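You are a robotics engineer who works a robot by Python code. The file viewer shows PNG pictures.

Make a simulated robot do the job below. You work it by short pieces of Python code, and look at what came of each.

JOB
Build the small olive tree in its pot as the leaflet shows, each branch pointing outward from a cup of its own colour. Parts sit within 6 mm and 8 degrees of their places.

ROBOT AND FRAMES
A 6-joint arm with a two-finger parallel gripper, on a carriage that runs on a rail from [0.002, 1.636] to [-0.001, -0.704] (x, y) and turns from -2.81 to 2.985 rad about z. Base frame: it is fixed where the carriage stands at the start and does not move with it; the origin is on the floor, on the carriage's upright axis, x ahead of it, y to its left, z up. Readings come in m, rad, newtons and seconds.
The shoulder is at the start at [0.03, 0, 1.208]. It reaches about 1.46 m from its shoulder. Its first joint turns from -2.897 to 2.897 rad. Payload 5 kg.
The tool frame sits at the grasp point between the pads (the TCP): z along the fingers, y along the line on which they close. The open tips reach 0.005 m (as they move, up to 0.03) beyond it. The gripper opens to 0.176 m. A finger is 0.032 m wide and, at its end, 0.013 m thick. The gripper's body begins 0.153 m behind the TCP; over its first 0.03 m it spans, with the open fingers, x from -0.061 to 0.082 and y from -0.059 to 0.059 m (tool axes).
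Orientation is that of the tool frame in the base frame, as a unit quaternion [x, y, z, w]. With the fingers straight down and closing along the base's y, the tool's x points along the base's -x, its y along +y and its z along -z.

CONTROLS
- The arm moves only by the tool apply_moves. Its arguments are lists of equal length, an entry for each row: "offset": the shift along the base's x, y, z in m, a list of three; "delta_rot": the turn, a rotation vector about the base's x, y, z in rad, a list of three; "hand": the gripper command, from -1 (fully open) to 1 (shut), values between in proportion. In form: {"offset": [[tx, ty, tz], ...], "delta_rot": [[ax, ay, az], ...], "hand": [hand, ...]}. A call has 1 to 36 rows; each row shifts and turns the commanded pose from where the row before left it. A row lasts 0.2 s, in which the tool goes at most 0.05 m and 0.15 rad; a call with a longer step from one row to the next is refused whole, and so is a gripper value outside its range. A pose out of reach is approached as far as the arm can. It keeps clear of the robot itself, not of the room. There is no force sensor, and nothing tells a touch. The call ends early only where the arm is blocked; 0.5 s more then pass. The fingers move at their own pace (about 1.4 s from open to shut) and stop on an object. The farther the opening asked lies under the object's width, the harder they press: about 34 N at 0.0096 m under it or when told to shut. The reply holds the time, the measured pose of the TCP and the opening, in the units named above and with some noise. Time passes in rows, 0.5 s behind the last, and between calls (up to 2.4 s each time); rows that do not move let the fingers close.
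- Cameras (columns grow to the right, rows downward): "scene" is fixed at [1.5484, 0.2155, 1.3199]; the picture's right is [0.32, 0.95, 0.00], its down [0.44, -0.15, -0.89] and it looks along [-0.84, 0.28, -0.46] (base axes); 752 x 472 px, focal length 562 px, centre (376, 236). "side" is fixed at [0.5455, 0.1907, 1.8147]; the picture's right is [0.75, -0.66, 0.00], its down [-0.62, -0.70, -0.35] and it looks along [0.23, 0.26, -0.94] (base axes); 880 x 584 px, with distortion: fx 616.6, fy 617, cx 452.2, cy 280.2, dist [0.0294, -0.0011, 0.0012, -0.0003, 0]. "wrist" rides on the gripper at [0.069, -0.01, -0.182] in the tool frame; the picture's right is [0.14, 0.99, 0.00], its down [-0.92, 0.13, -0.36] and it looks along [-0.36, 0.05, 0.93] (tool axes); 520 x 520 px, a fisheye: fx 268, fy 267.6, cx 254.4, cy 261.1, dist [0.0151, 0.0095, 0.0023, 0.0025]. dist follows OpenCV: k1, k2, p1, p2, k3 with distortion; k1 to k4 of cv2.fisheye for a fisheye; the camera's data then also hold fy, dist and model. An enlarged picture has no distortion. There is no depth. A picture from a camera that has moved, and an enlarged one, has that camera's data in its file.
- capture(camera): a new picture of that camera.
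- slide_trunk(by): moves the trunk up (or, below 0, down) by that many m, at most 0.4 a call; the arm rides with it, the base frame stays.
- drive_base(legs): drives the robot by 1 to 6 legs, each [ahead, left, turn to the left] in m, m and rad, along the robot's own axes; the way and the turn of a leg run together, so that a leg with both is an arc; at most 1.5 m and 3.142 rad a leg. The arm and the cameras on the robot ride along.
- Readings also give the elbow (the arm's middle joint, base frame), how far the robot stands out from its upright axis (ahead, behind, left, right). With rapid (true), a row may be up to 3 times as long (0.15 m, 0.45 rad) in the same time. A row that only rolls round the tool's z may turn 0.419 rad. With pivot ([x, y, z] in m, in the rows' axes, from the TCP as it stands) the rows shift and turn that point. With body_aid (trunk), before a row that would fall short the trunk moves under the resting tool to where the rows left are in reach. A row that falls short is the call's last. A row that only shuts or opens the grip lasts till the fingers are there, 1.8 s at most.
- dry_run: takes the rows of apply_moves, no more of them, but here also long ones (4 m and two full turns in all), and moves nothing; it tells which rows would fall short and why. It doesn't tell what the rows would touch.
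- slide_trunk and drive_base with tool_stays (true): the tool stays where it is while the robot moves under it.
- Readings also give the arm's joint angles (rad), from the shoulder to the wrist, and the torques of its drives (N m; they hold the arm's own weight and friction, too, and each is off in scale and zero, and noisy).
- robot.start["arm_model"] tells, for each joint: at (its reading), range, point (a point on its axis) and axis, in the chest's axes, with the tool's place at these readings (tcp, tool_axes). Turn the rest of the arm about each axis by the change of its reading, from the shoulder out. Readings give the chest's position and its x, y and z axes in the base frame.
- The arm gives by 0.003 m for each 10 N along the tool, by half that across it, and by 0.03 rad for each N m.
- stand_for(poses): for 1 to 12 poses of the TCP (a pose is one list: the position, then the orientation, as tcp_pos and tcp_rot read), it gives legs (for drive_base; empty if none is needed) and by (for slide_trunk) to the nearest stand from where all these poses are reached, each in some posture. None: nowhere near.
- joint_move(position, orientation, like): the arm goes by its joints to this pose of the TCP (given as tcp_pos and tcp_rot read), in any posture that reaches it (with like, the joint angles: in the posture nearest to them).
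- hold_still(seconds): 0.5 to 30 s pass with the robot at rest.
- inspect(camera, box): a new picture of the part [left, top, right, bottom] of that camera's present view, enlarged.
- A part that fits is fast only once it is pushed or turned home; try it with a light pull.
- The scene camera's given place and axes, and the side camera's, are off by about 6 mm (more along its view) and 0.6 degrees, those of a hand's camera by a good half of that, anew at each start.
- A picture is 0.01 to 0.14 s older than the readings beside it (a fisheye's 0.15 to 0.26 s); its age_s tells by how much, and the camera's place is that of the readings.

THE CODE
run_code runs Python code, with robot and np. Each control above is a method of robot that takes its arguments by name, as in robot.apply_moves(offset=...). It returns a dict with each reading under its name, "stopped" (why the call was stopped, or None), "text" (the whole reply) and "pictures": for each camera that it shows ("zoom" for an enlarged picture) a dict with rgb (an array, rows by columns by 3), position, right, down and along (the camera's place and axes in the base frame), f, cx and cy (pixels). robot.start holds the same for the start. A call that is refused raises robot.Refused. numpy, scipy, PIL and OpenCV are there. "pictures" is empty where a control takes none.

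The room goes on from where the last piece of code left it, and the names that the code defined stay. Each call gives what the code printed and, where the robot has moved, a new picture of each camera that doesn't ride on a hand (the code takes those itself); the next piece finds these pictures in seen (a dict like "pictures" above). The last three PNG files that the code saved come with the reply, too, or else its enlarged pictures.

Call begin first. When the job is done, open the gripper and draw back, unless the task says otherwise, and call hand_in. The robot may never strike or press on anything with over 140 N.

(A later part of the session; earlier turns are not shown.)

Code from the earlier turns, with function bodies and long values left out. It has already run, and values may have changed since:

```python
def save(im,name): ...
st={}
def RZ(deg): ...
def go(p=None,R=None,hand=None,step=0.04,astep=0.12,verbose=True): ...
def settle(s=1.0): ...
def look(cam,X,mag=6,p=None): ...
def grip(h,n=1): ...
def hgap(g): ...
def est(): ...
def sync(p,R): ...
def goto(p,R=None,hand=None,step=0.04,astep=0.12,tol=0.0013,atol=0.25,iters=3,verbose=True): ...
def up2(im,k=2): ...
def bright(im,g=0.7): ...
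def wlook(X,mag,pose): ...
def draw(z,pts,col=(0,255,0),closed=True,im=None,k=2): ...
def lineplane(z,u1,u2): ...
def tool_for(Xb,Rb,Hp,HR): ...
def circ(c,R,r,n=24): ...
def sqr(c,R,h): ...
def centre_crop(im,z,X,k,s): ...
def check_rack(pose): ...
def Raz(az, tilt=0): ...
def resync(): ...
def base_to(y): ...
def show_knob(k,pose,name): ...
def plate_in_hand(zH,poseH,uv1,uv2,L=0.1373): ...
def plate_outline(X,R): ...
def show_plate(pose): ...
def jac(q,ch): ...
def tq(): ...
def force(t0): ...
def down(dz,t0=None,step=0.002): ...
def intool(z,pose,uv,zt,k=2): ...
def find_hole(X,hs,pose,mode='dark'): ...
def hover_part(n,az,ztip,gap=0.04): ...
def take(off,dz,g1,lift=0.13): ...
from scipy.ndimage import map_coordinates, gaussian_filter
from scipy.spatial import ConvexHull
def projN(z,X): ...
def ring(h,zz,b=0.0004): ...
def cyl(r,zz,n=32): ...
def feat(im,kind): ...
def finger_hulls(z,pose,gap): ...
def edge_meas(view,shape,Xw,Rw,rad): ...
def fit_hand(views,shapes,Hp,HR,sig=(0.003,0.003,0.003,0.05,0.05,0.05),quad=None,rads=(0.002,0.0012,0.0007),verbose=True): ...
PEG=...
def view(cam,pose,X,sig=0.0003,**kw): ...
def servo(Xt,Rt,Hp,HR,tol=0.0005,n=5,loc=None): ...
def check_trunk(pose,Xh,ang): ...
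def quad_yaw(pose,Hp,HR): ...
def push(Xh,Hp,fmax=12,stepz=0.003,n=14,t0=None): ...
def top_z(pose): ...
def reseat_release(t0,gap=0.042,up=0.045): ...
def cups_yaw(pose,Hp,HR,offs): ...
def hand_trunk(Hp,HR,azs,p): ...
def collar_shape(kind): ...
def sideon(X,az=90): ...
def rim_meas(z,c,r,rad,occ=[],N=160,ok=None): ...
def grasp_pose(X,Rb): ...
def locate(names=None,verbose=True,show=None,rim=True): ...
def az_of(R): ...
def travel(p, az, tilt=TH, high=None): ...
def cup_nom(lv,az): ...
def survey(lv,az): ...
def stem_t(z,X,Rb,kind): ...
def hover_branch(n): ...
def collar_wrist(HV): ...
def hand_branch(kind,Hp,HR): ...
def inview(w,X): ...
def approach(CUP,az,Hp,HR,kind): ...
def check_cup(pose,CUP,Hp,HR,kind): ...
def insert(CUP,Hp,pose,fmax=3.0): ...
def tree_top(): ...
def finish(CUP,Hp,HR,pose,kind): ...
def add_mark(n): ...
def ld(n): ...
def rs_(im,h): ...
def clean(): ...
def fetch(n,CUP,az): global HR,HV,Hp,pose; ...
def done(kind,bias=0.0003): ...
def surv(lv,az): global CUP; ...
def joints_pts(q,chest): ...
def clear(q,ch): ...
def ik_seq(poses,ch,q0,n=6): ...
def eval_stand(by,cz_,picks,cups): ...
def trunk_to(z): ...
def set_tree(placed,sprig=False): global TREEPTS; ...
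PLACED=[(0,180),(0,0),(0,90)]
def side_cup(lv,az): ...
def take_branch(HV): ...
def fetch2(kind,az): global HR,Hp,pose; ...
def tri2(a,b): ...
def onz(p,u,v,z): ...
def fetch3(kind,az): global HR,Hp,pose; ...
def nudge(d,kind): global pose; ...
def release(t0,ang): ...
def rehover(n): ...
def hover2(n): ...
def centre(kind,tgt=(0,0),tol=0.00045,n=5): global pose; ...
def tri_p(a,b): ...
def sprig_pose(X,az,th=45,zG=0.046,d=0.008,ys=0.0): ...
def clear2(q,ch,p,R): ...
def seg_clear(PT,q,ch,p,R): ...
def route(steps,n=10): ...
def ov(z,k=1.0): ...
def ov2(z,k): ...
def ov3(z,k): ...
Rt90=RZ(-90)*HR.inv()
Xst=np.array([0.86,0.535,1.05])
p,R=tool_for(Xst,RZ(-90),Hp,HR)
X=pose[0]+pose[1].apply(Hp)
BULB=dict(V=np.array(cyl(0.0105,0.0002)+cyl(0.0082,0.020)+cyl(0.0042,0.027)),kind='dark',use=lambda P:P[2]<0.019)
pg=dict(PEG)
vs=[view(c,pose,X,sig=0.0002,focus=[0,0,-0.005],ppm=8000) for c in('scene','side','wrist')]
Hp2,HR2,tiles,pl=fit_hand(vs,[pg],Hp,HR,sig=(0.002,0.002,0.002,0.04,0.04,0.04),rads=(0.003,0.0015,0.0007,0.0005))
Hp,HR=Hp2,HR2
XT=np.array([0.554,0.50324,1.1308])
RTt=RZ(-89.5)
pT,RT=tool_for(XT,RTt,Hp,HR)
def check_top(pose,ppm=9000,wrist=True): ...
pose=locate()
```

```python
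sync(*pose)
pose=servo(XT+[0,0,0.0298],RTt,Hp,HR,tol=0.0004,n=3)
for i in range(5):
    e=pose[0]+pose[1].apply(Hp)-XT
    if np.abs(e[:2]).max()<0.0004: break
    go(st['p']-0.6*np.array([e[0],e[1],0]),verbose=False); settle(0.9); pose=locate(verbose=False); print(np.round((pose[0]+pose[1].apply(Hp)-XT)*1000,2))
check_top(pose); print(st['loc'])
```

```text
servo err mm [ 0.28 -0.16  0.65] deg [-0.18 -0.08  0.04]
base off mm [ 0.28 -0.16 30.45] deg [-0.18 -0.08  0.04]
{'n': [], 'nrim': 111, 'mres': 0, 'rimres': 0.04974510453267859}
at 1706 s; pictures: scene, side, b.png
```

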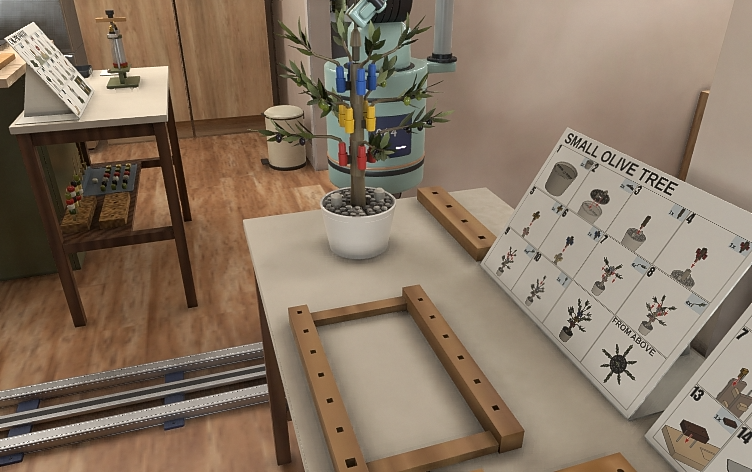

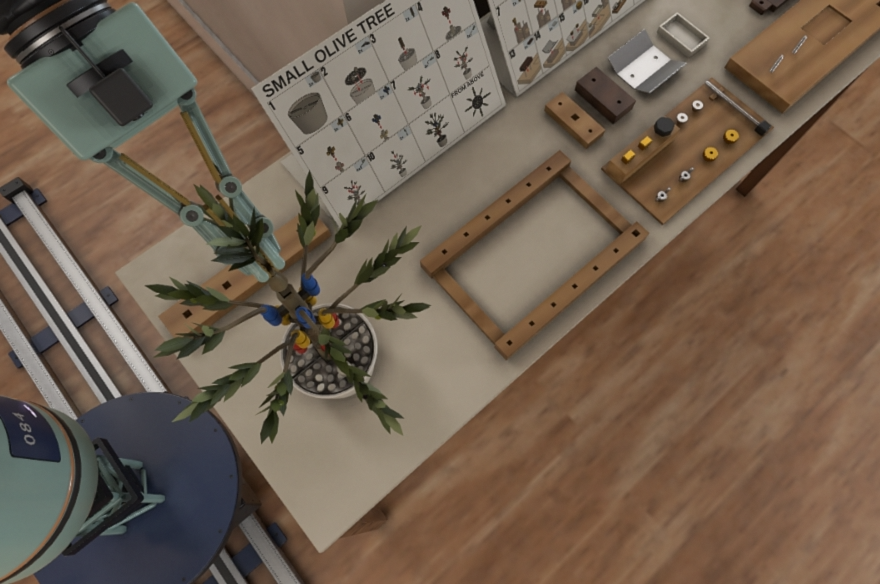

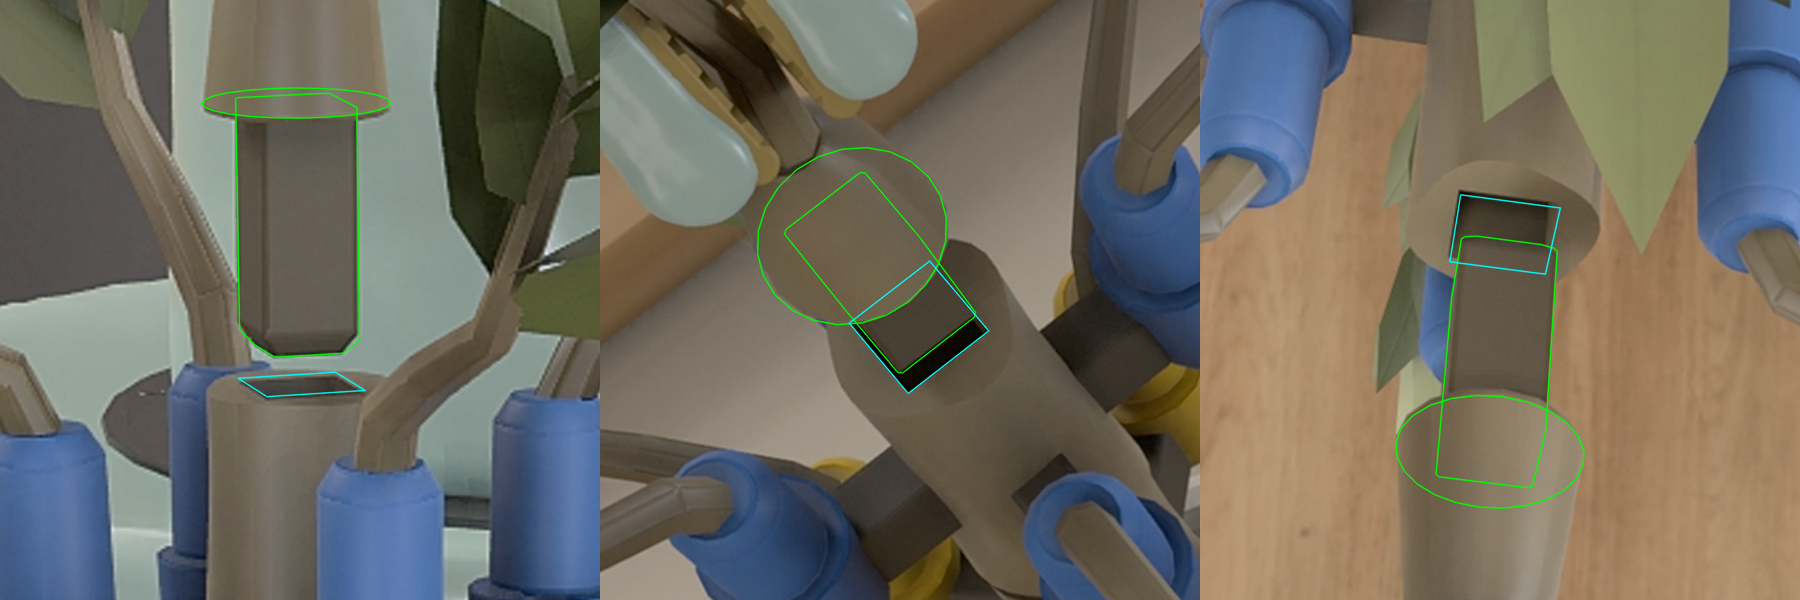

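```python
e=pose[0]+pose[1].apply(Hp)-XT; rem=e[2]; go(st['p']+[-0.0001,0.0002,0],verbose=False); settle(0.6); t0=tq(); log=[]
for i in range(20):
    stp=0.0025 if rem>0.003 else 0.0012
    go(st['p']+[0,0,-stp],step=0.00125,verbose=False); settle(0.5); f=force(t0); rem-=stp; log.append('%.1f:%s'%(rem*1000,f.tolist()))
    if f[2]>2.5 or np.hypot(*f[:2])>4 or rem<-0.004: break
    if np.linalg.norm(f)<1.2: t0=0.5*t0+0.5*tq()
    if i in(3,7):
        settle(0.5); po=locate(verbose=False); e=po[0]+po[1].apply(Hp)-XT; rem=e[2]; log.append('[off %s]'%np.round(e*1000,1))
        if np.abs(e[:2]).max()>0.0005: go(st['p']-0.6*np.array([e[0],e[1],0]),verbose=False)
print(' '.join(log)); settle(0.5); pose=locate(verbose=False); check_top(pose)
```

```text
28.0:[-0.2, -0.0, 0.2] 25.5:[0.4, -0.1, 0.1] 23.0:[0.1, -0.3, -0.4] 20.5:[0.1, -0.2, -0.2] [off [ 1.1 -0.3 20.2]] 17.7:[0.1, 0.4, 0.5] 15.2:[0.1, -0.0, 0.2] 12.7:[0.1, -0.0, -0.2] 10.2:[0.1, -0.0, 0.0] [off [-0.2  0.  10.1]] 7.6:[0.2, -0.5, -0.5] 5.1:[0.1, 0.3, 0.3] 2.6:[0.1, -0.0, -0.1] 1.4:[0.4, -0.2, -0.2] 0.2:[-0.3, -0.2, -0.1] -1.0:[0.5, -0.4, 0.0] -2.2:[0.1, -0.0, 3.1]
base off mm [ 0.55 -0.03  0.15] deg [-0.22 -0.07  0.04]
at 1726 s; pictures: scene, side, b.png
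```

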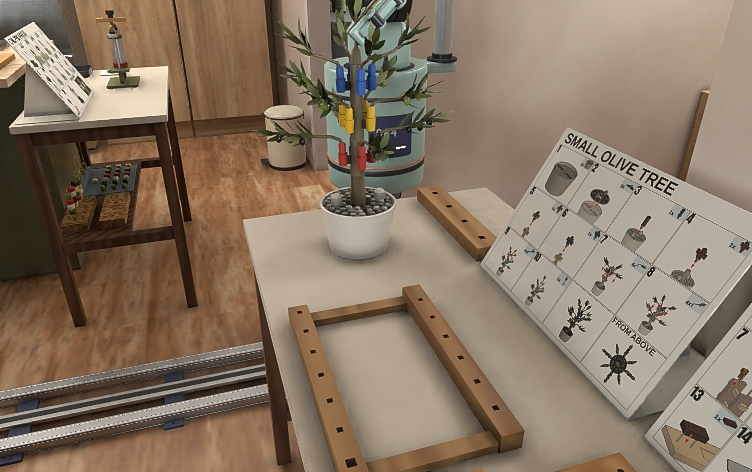

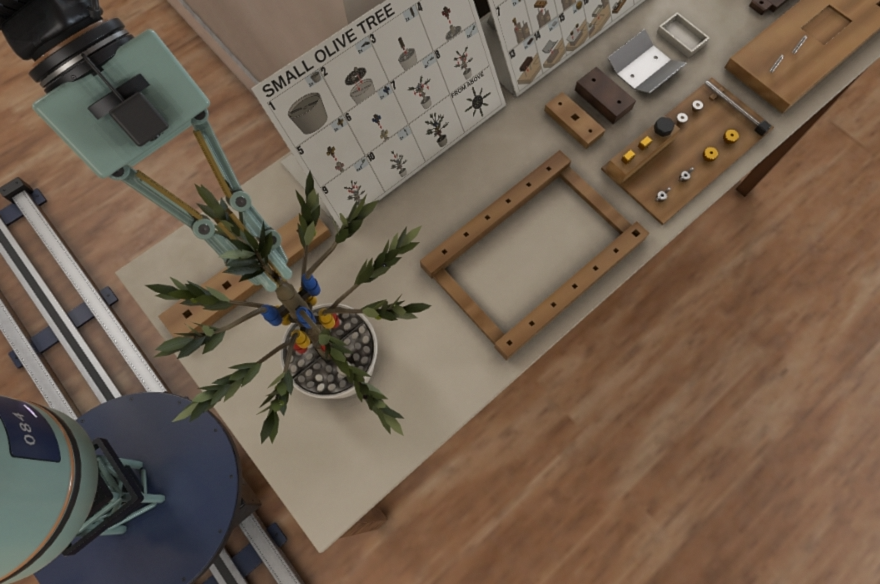

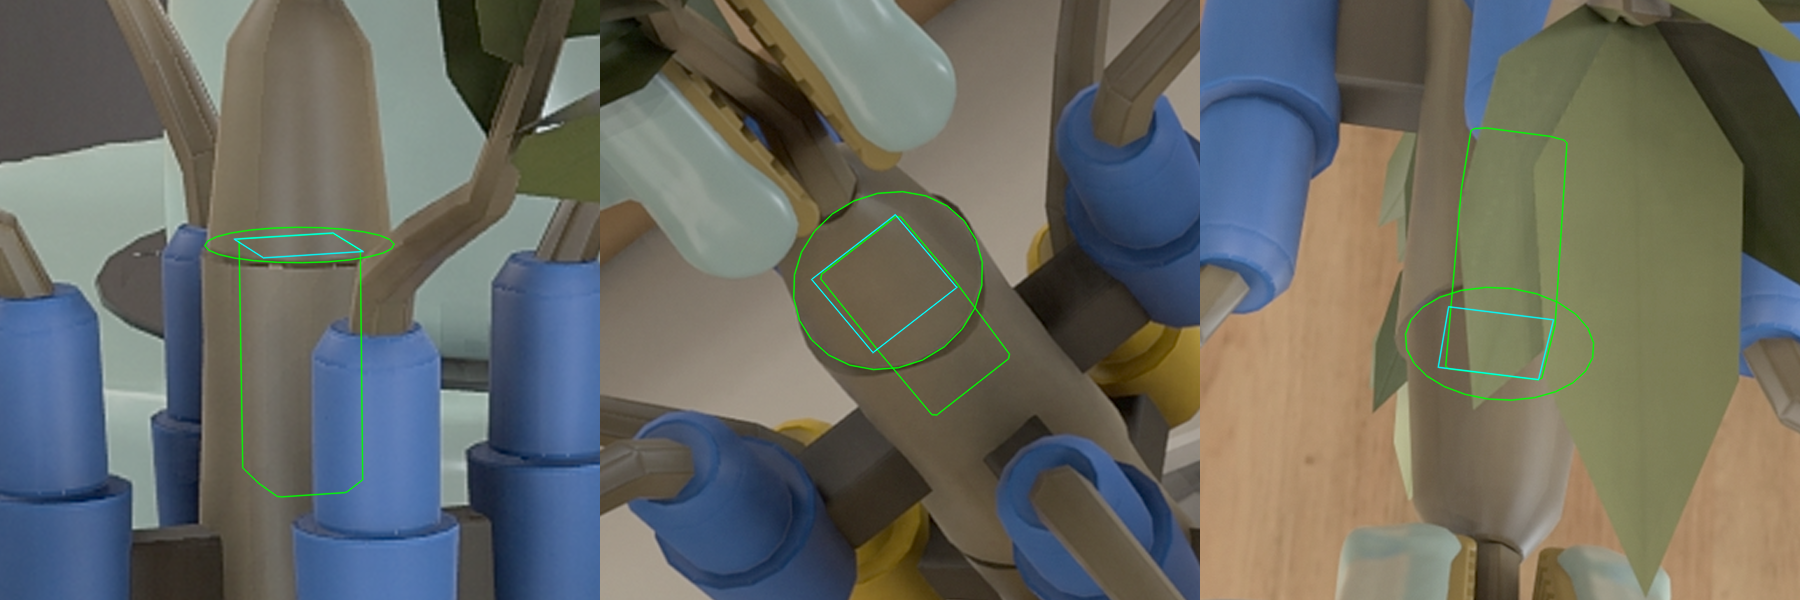

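```python
z_seat=st['p'][2]; log=[]
for i in range(8):
    go(st['p']+[0,0,-0.0008],verbose=False); settle(0.5); f=force(t0); log.append('%.1f:%s'%((st['p'][2]-z_seat)*1000,f.tolist()))
    if f[2]>12 or np.hypot(*f[:2])>4: break
print(' '.join(log)); po=locate(verbose=False); print('off',np.round((po[0]+po[1].apply(Hp)-XT)*1000,2))
log=[]; go([st['p'][0],st['p'][1],z_seat+0.002],step=0.001,verbose=False)
for i in range(4):
    go(st['p']+[0,0,0.001],verbose=False); settle(0.5); f=force(t0); log.append('%.1f:%s'%((st['p'][2]-z_seat)*1000,f.tolist()))
    if f[2]<-2: break
print(' '.join(log)); settle(0.5); pose=locate(verbose=False); check_top(pose)
```

```text
-0.8:[0.1, -0.1, 5.6] -1.6:[0.3, -0.2, 8.5] -2.4:[0.1, -0.5, 8.6] -3.2:[0.1, -0.5, 8.6] -4.0:[-0.1, -0.3, 7.0] -4.8:[-0.0, -0.7, 7.7] -5.6:[-0.2, -0.2, 8.5] -6.4:[-0.5, -0.7, 6.5]
off [-0.2  -0.43 -5.39]
3.0:[-0.5, 0.2, -0.3] 4.0:[-0.1, -0.5, -0.9] 5.0:[-0.5, 0.4, -0.4] 6.0:[-0.5, 0.3, -0.3]
base off mm [-0.39  0.08  3.59] deg [-0.02 -0.02  0.12]
at 1740 s; pictures: scene, side, b.png
```

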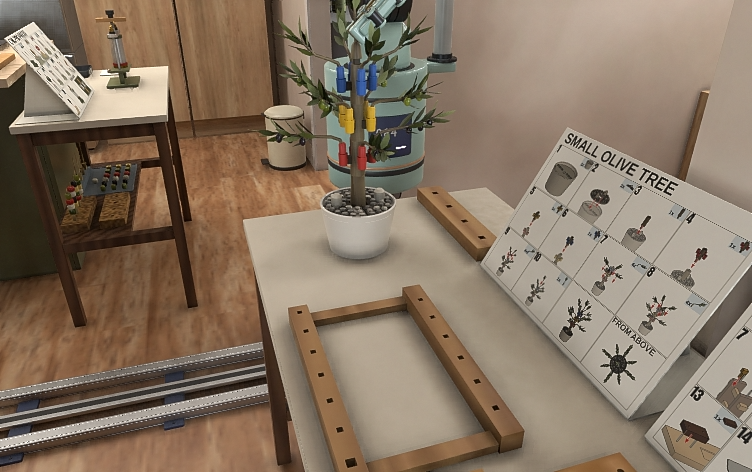

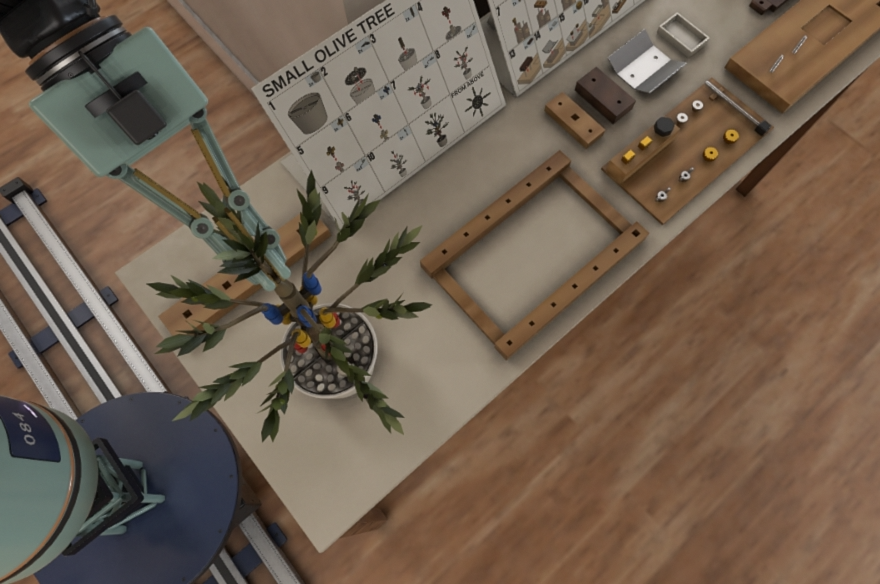

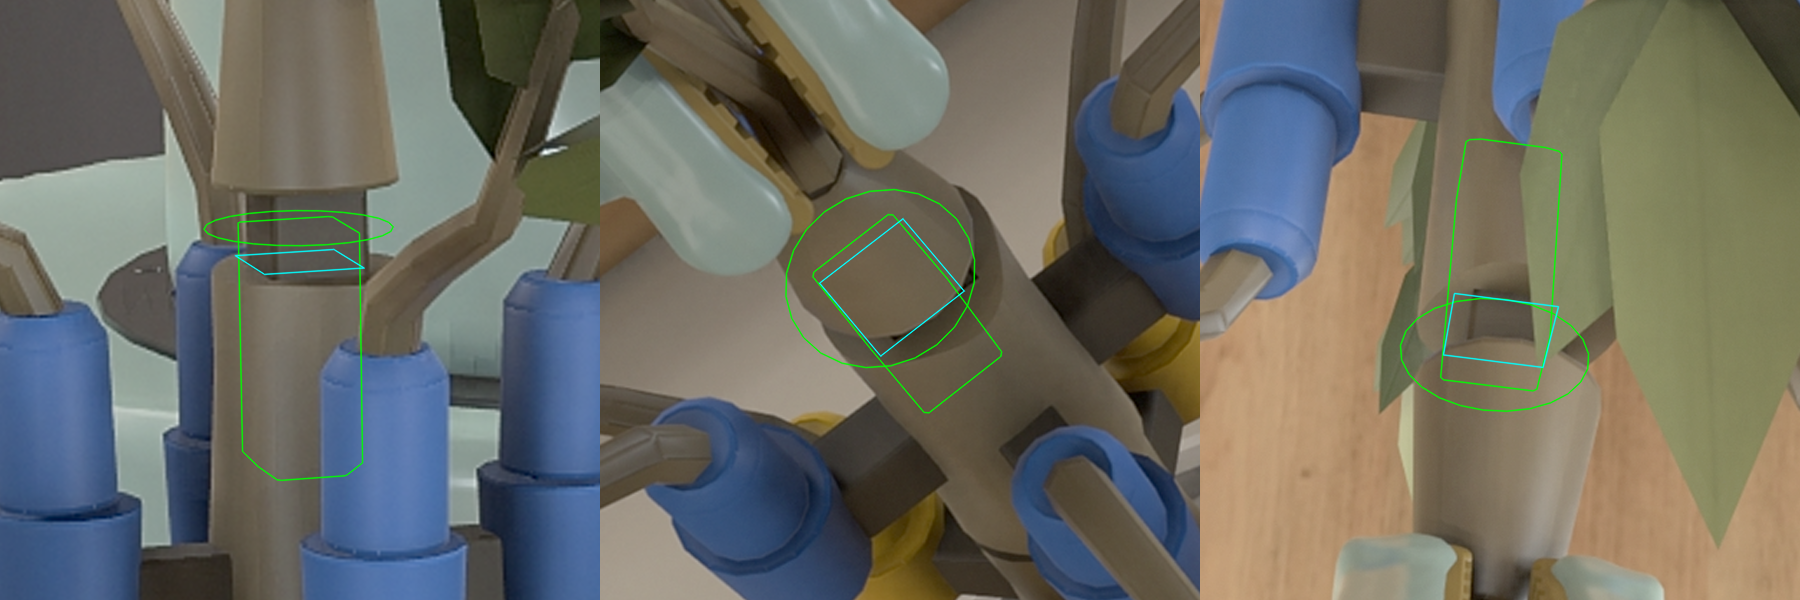

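```python
Hp=Hp+pose[1].inv().apply([0.0019,0.0002,0.0063])
go(st['p']+[-0.0015,0,0],step=0.0008,verbose=False); settle(0.8); pose=locate(verbose=False); e=pose[0]+pose[1].apply(Hp)-XT; print(e*1000); rem=e[2]; t0=tq(); log=[]
for i in range(12):
    stp=0.0025 if rem>0.003 else 0.0012
    go(st['p']+[0,0,-stp],step=0.00125,verbose=False); settle(0.5); f=force(t0); rem-=stp; log.append('%.1f:%s'%(rem*1000,f.tolist()))
    if f[2]>2.2 or np.hypot(*f[:2])>3 or rem<-0.004: break
    if np.linalg.norm(f)<1.0: t0=0.6*t0+0.4*tq()
print(' '.join(log)); settle(0.5); pose=locate(verbose=False); check_top(pose)
```

```text
[ 0.7899  0.2911 10.0662]
7.6:[0.3, 0.1, 0.9] 5.1:[0.1, -0.1, 0.7] 2.6:[-0.2, -0.0, 0.5] 1.4:[0.1, 0.0, 0.3] 0.2:[0.5, -0.8, 0.6] -1.0:[0.2, 0.3, 3.3]
base off mm [0.44 1.   0.94] deg [-0.2   0.08  0.05]
at 1748 s; pictures: scene, side, b.png
```

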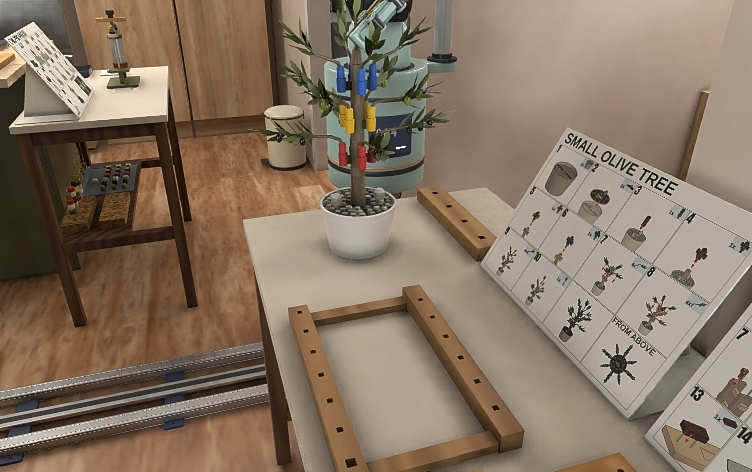

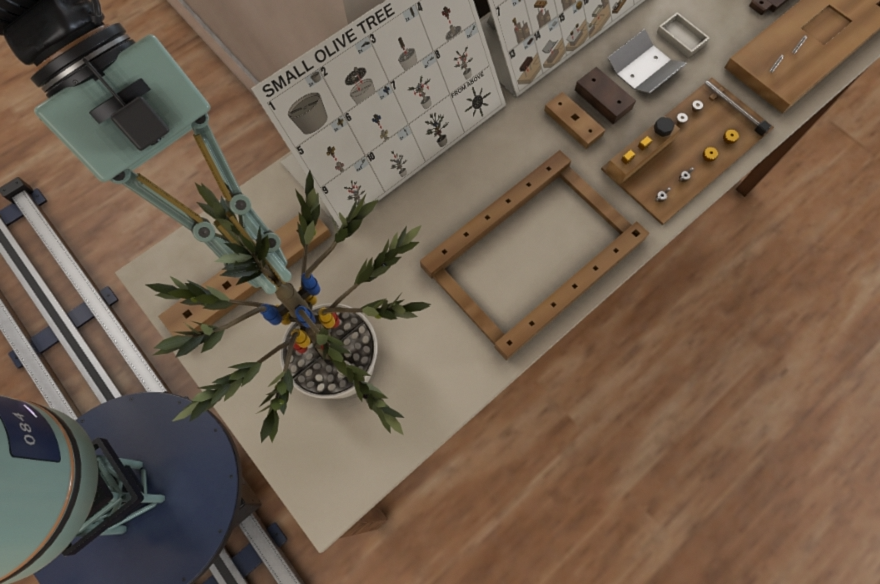

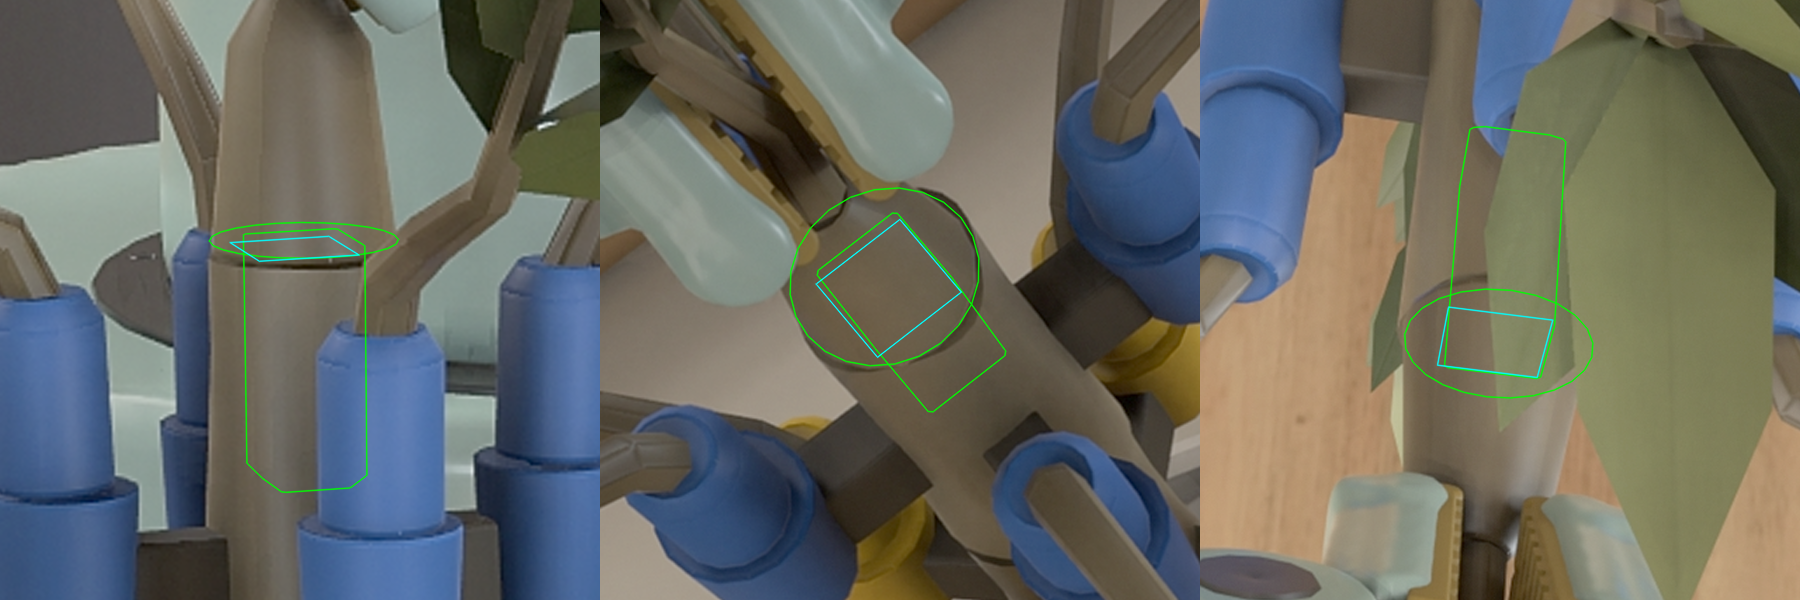

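```python
go(st['p']+[-0.0003,-0.0009,0.0008],verbose=False); settle(0.6); print(force(t0))
grip(hgap(0.022)); settle(0.5); print(force(t0))
go(st['p']+[0,0,0.004],step=0.002,verbose=False)
go(st['p']+st['R'].apply([0,0,-0.05]),step=0.006,verbose=False); settle(0.5); print(force(t0))
go(st['p']+[0,0.05,0.08],step=0.02,verbose=False); go([st['p'][0],st['p'][1]+0.02,1.38],step=0.03)
set_tree(PLACED,sprig=True); settle(0.5)
save(up2(bright(look('scene',np.array([0.554,0.5026,1.11]),2.4)['rgb']),2),'a.png'); save(up2(bright(look('side',np.array([0.554,0.5026,1.08]),2.0)['rgb']),1.7),'b.png')
```

```text
[ 0.2 -0.1  0. ]
[ 0.4 -0.2 -0.9]
[-0.6  0.5 -0.5]
at [0.5532, 0.6236, 1.3791] err mm [ 2.9 -0.2 -0.9] rot err deg [ 0.4  -0.17  0.11] gap 0.0221 q [-0.279, 0.108, 0.0, 2.056, -0.801, 1.306, 2.18]
at 1757 s; pictures: scene, side, a.png, b.png
```

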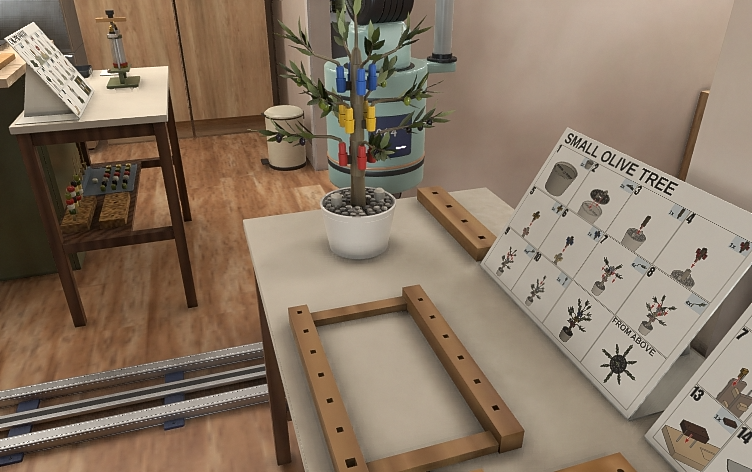

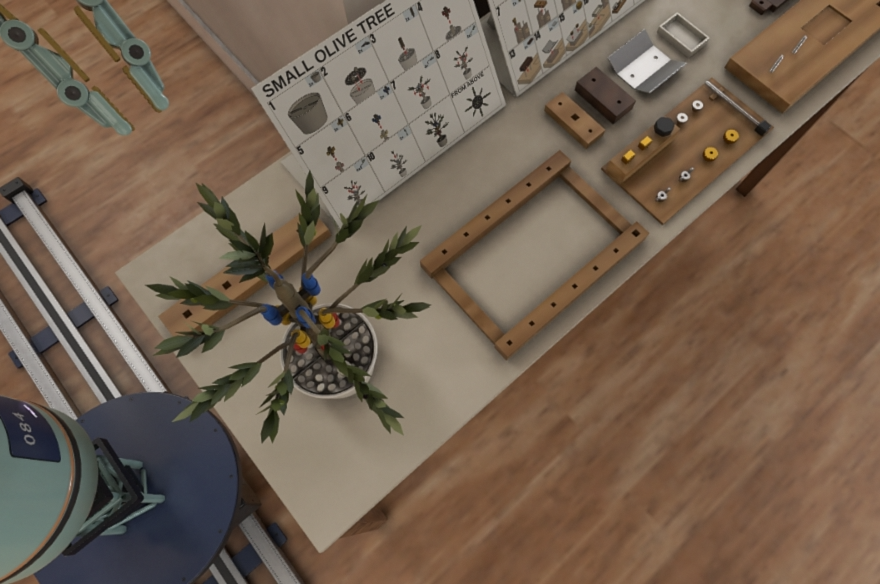

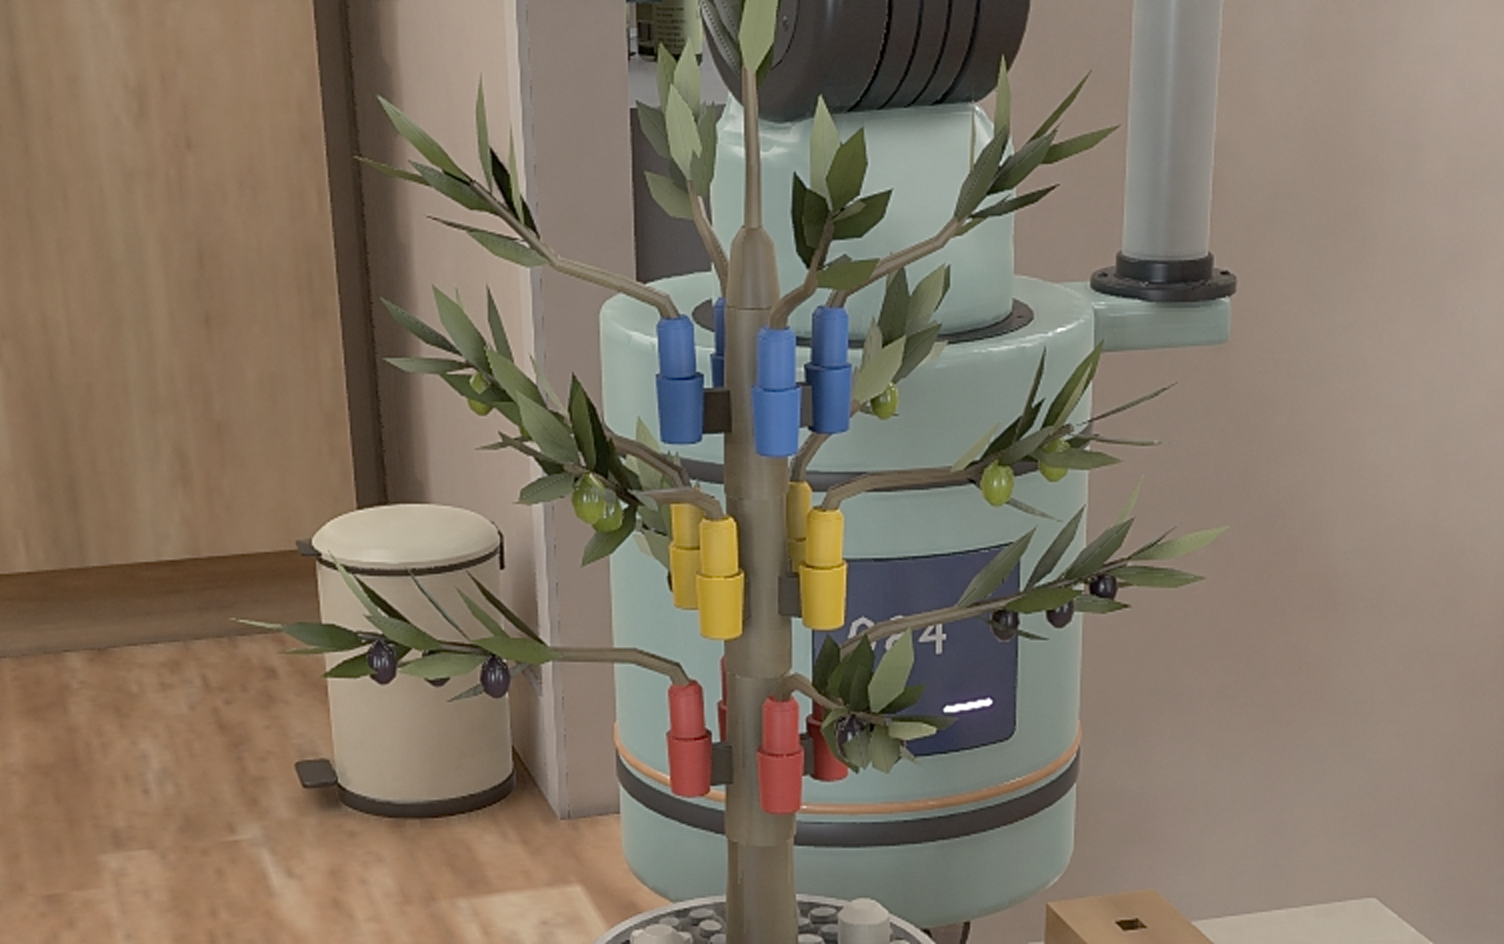

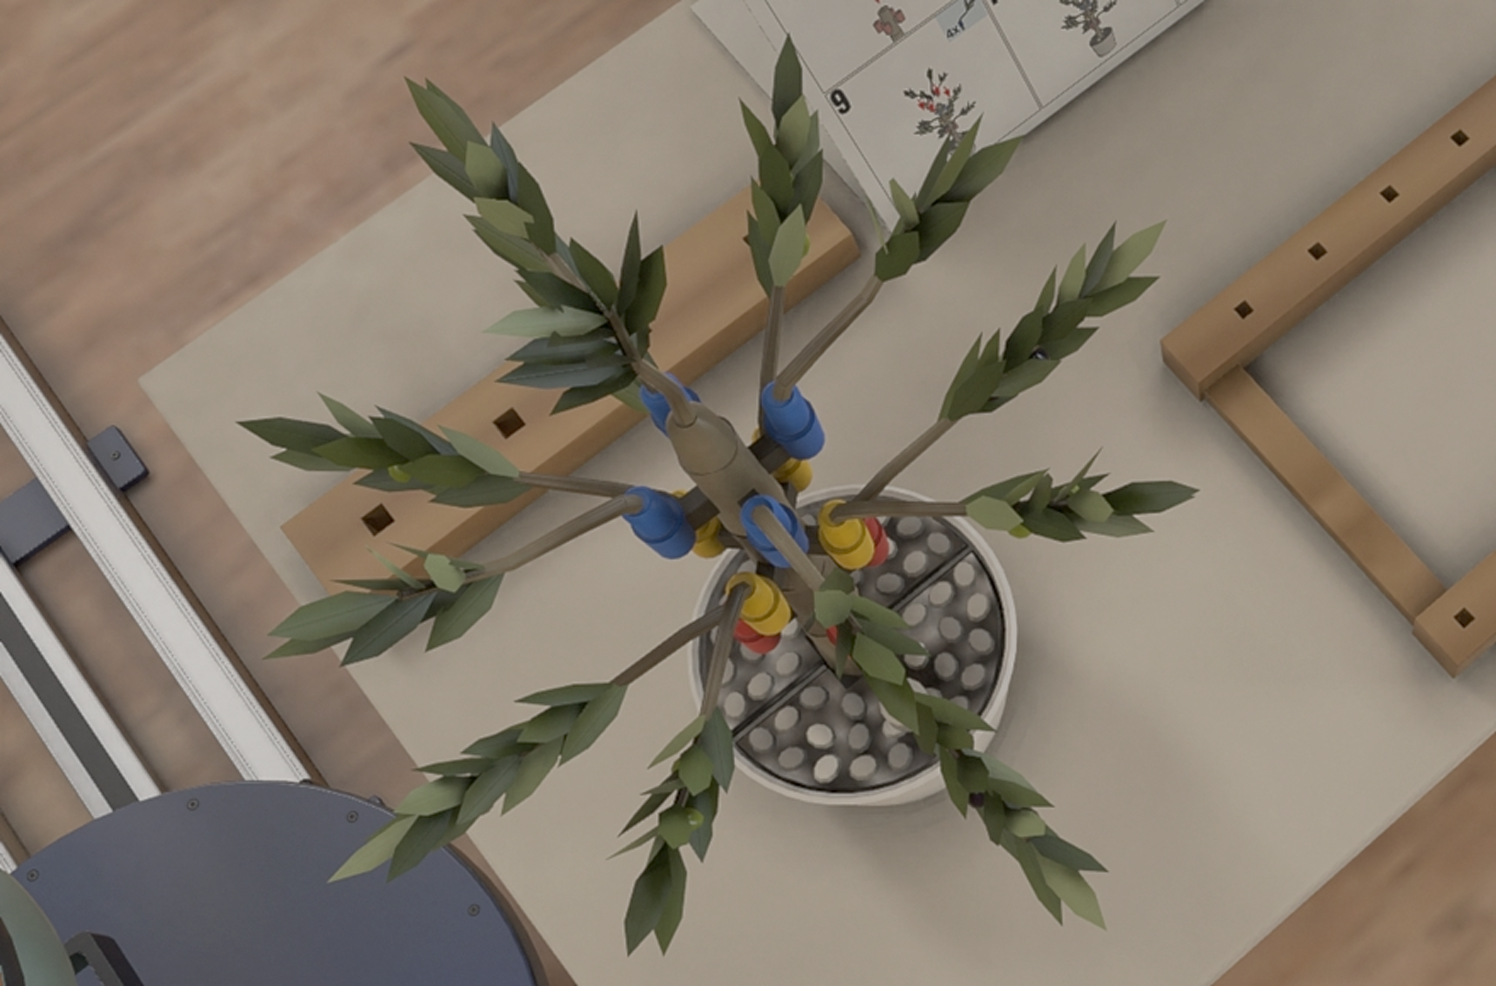

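```python
clean(); grip(hgap(0.12))
Rv=Raz(135,35); pv=np.array([0.554,0.5026,0])+RZ(135).apply([0.14,0,1.33])
route([dict(p=[0.55,0.64,1.40]),dict(p=pv+[0.03,0,0.03],R=Raz(125,25))])
def ovall(z,k):
    im=up2(bright(z['rgb']),k); k=im.shape[1]/z['rgb'].shape[1]
    for lv,az in PLACED:
        X=cup_nom(lv,az); im=draw(z,circ(X+[0,0,0.018],RZ(0),0.007),im=im,k=k)
    return draw(z,circ(np.array([0.554,0.5026,1.1308]),RZ(0),0.0105),im=im,k=k)
t=[ovall(look('scene',np.array([0.554,0.5026,h]),6),2)[:,420:1080] for h in(1.115,1.005,0.90)]
save(np.hstack(t),'a.png')
pose=locate(); zw=wlook(np.array([0.554,0.5026,1.03]),4,pose); save(ovall(zw,2.5),'b.png')
```

```text
[0.55 0.64 1.4 ] [0.72 1.2 ] margin 0.51 q6 1.32 tree 0.21 cam 0.54 err 0.0000 dq 0.01 [-0.3   0.1   0.    2.02 -0.78  1.36  2.17]
[0.485 0.602 1.36 ] [0.72 1.2 ] margin 0.34 q6 0.87 tree 0.23 cam 0.48 err 0.0000 dq 0.14 [ 0.01 -0.16  0.    2.23 -0.47  0.87  1.22]
 located [0.5513 0.6237 1.3795] vs cmd mm [ 1.08 -0.08 -0.52] deg [-0.04 -0.    0.17] | shift [-1.1 -0.9  0.4 -1.4  1.6 -0.4] [] res 0.00 rim 118 0.05
at 1758 s; pictures: scene, side, a.png, b.png
```

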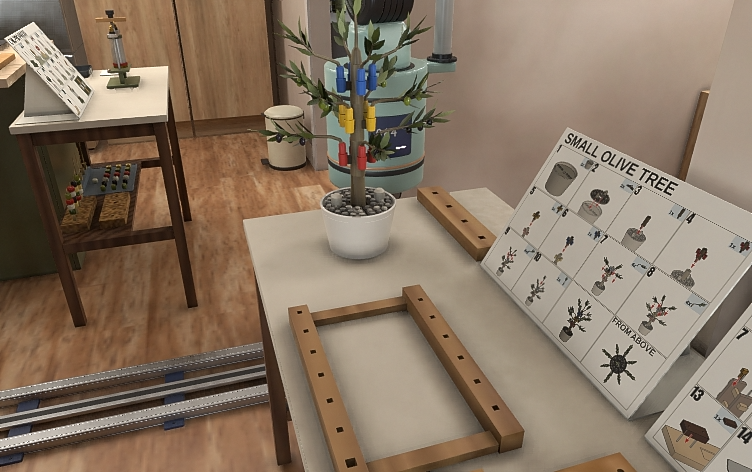

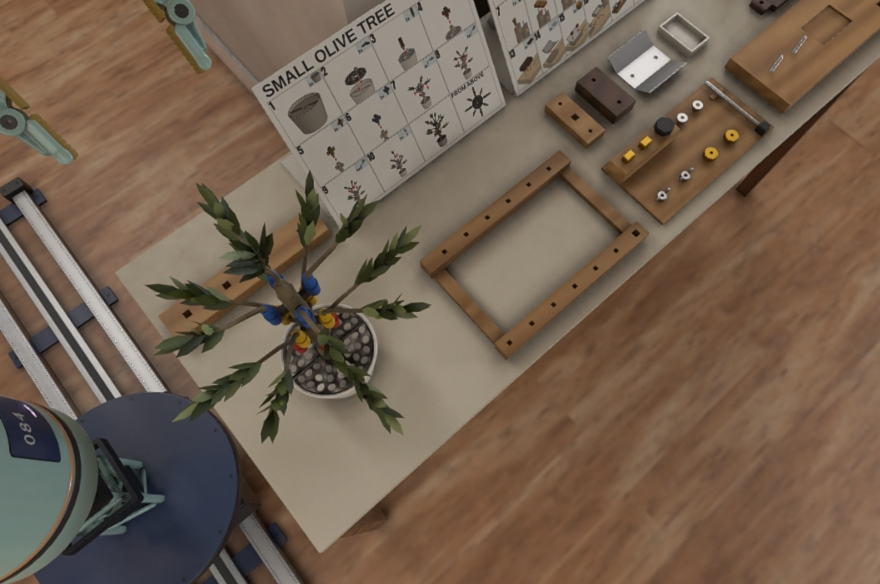

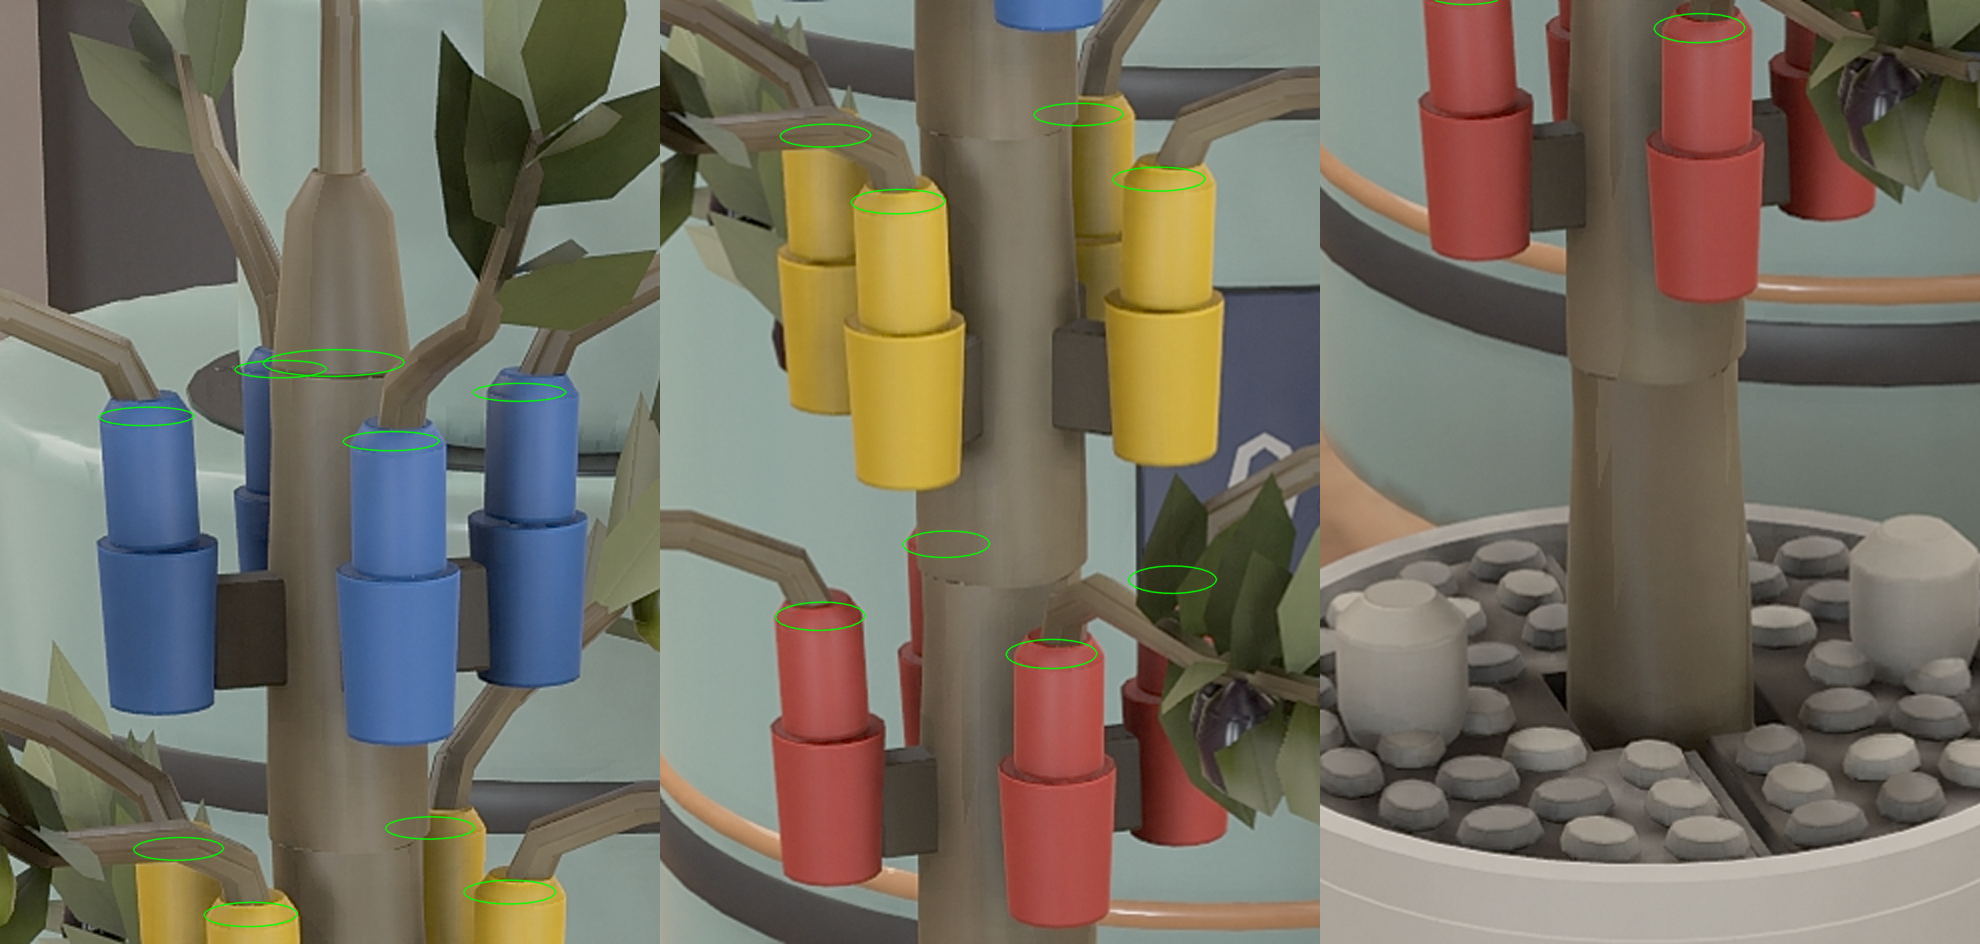

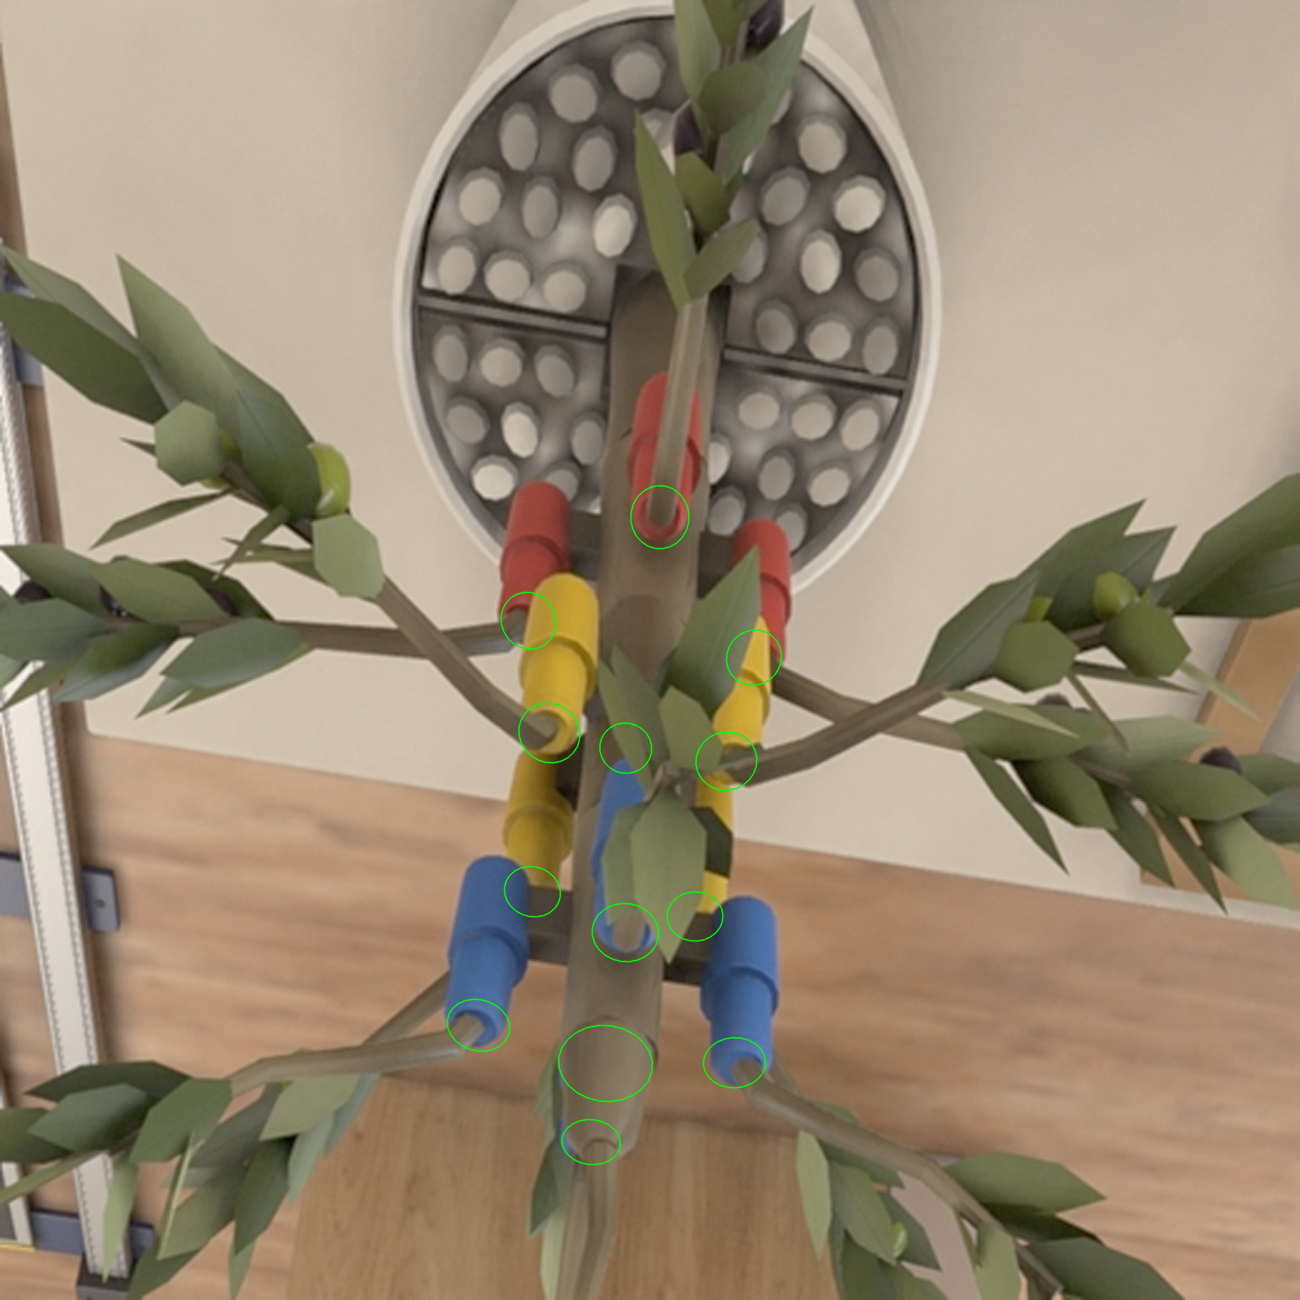

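```python
clean(); ref=look('side',np.array([0.554,0.5026,1.08]),2.0)['rgb'].astype(float)
route([dict(p=[0.58,0.80,1.42],R=Raz(90,20))])
go([0.58,0.80,1.42],Raz(90,20),step=0.025,astep=0.07); grip(-1); r=settle(6); print(r['tcp_pos'],r['finger_gap'])
now=look('side',np.array([0.554,0.5026,1.08]),2.0)['rgb'].astype(float)
d=np.abs(gaussian_filter((now-ref).mean(2),1.5)); print('largest change in the tree picture',d[:,130:].max())
save(bright(now.astype(np.uint8)),'a.png')
```

```text
[0.58 0.8  1.42] [0.72 1.2 ] margin 0.54 q6 1.32 tree 0.22 cam 0.54 err 0.0000 dq 0.05 [-0.34  0.12  0.    1.77 -0.33  1.39  2.  ]
at [0.5833, 0.8003, 1.4217] err mm [3.3 0.3 1.7] rot err deg [-0.12 -0.11 -0.15] gap 0.1205 q [-0.351, 0.122, 0.0, 1.765, -0.339, 1.386, 2.0]
[0.5829, 0.7992, 1.4212] 0.1756
largest change in the tree picture 9.097512585989293
at 1767 s; pictures: scene, side, a.png
```

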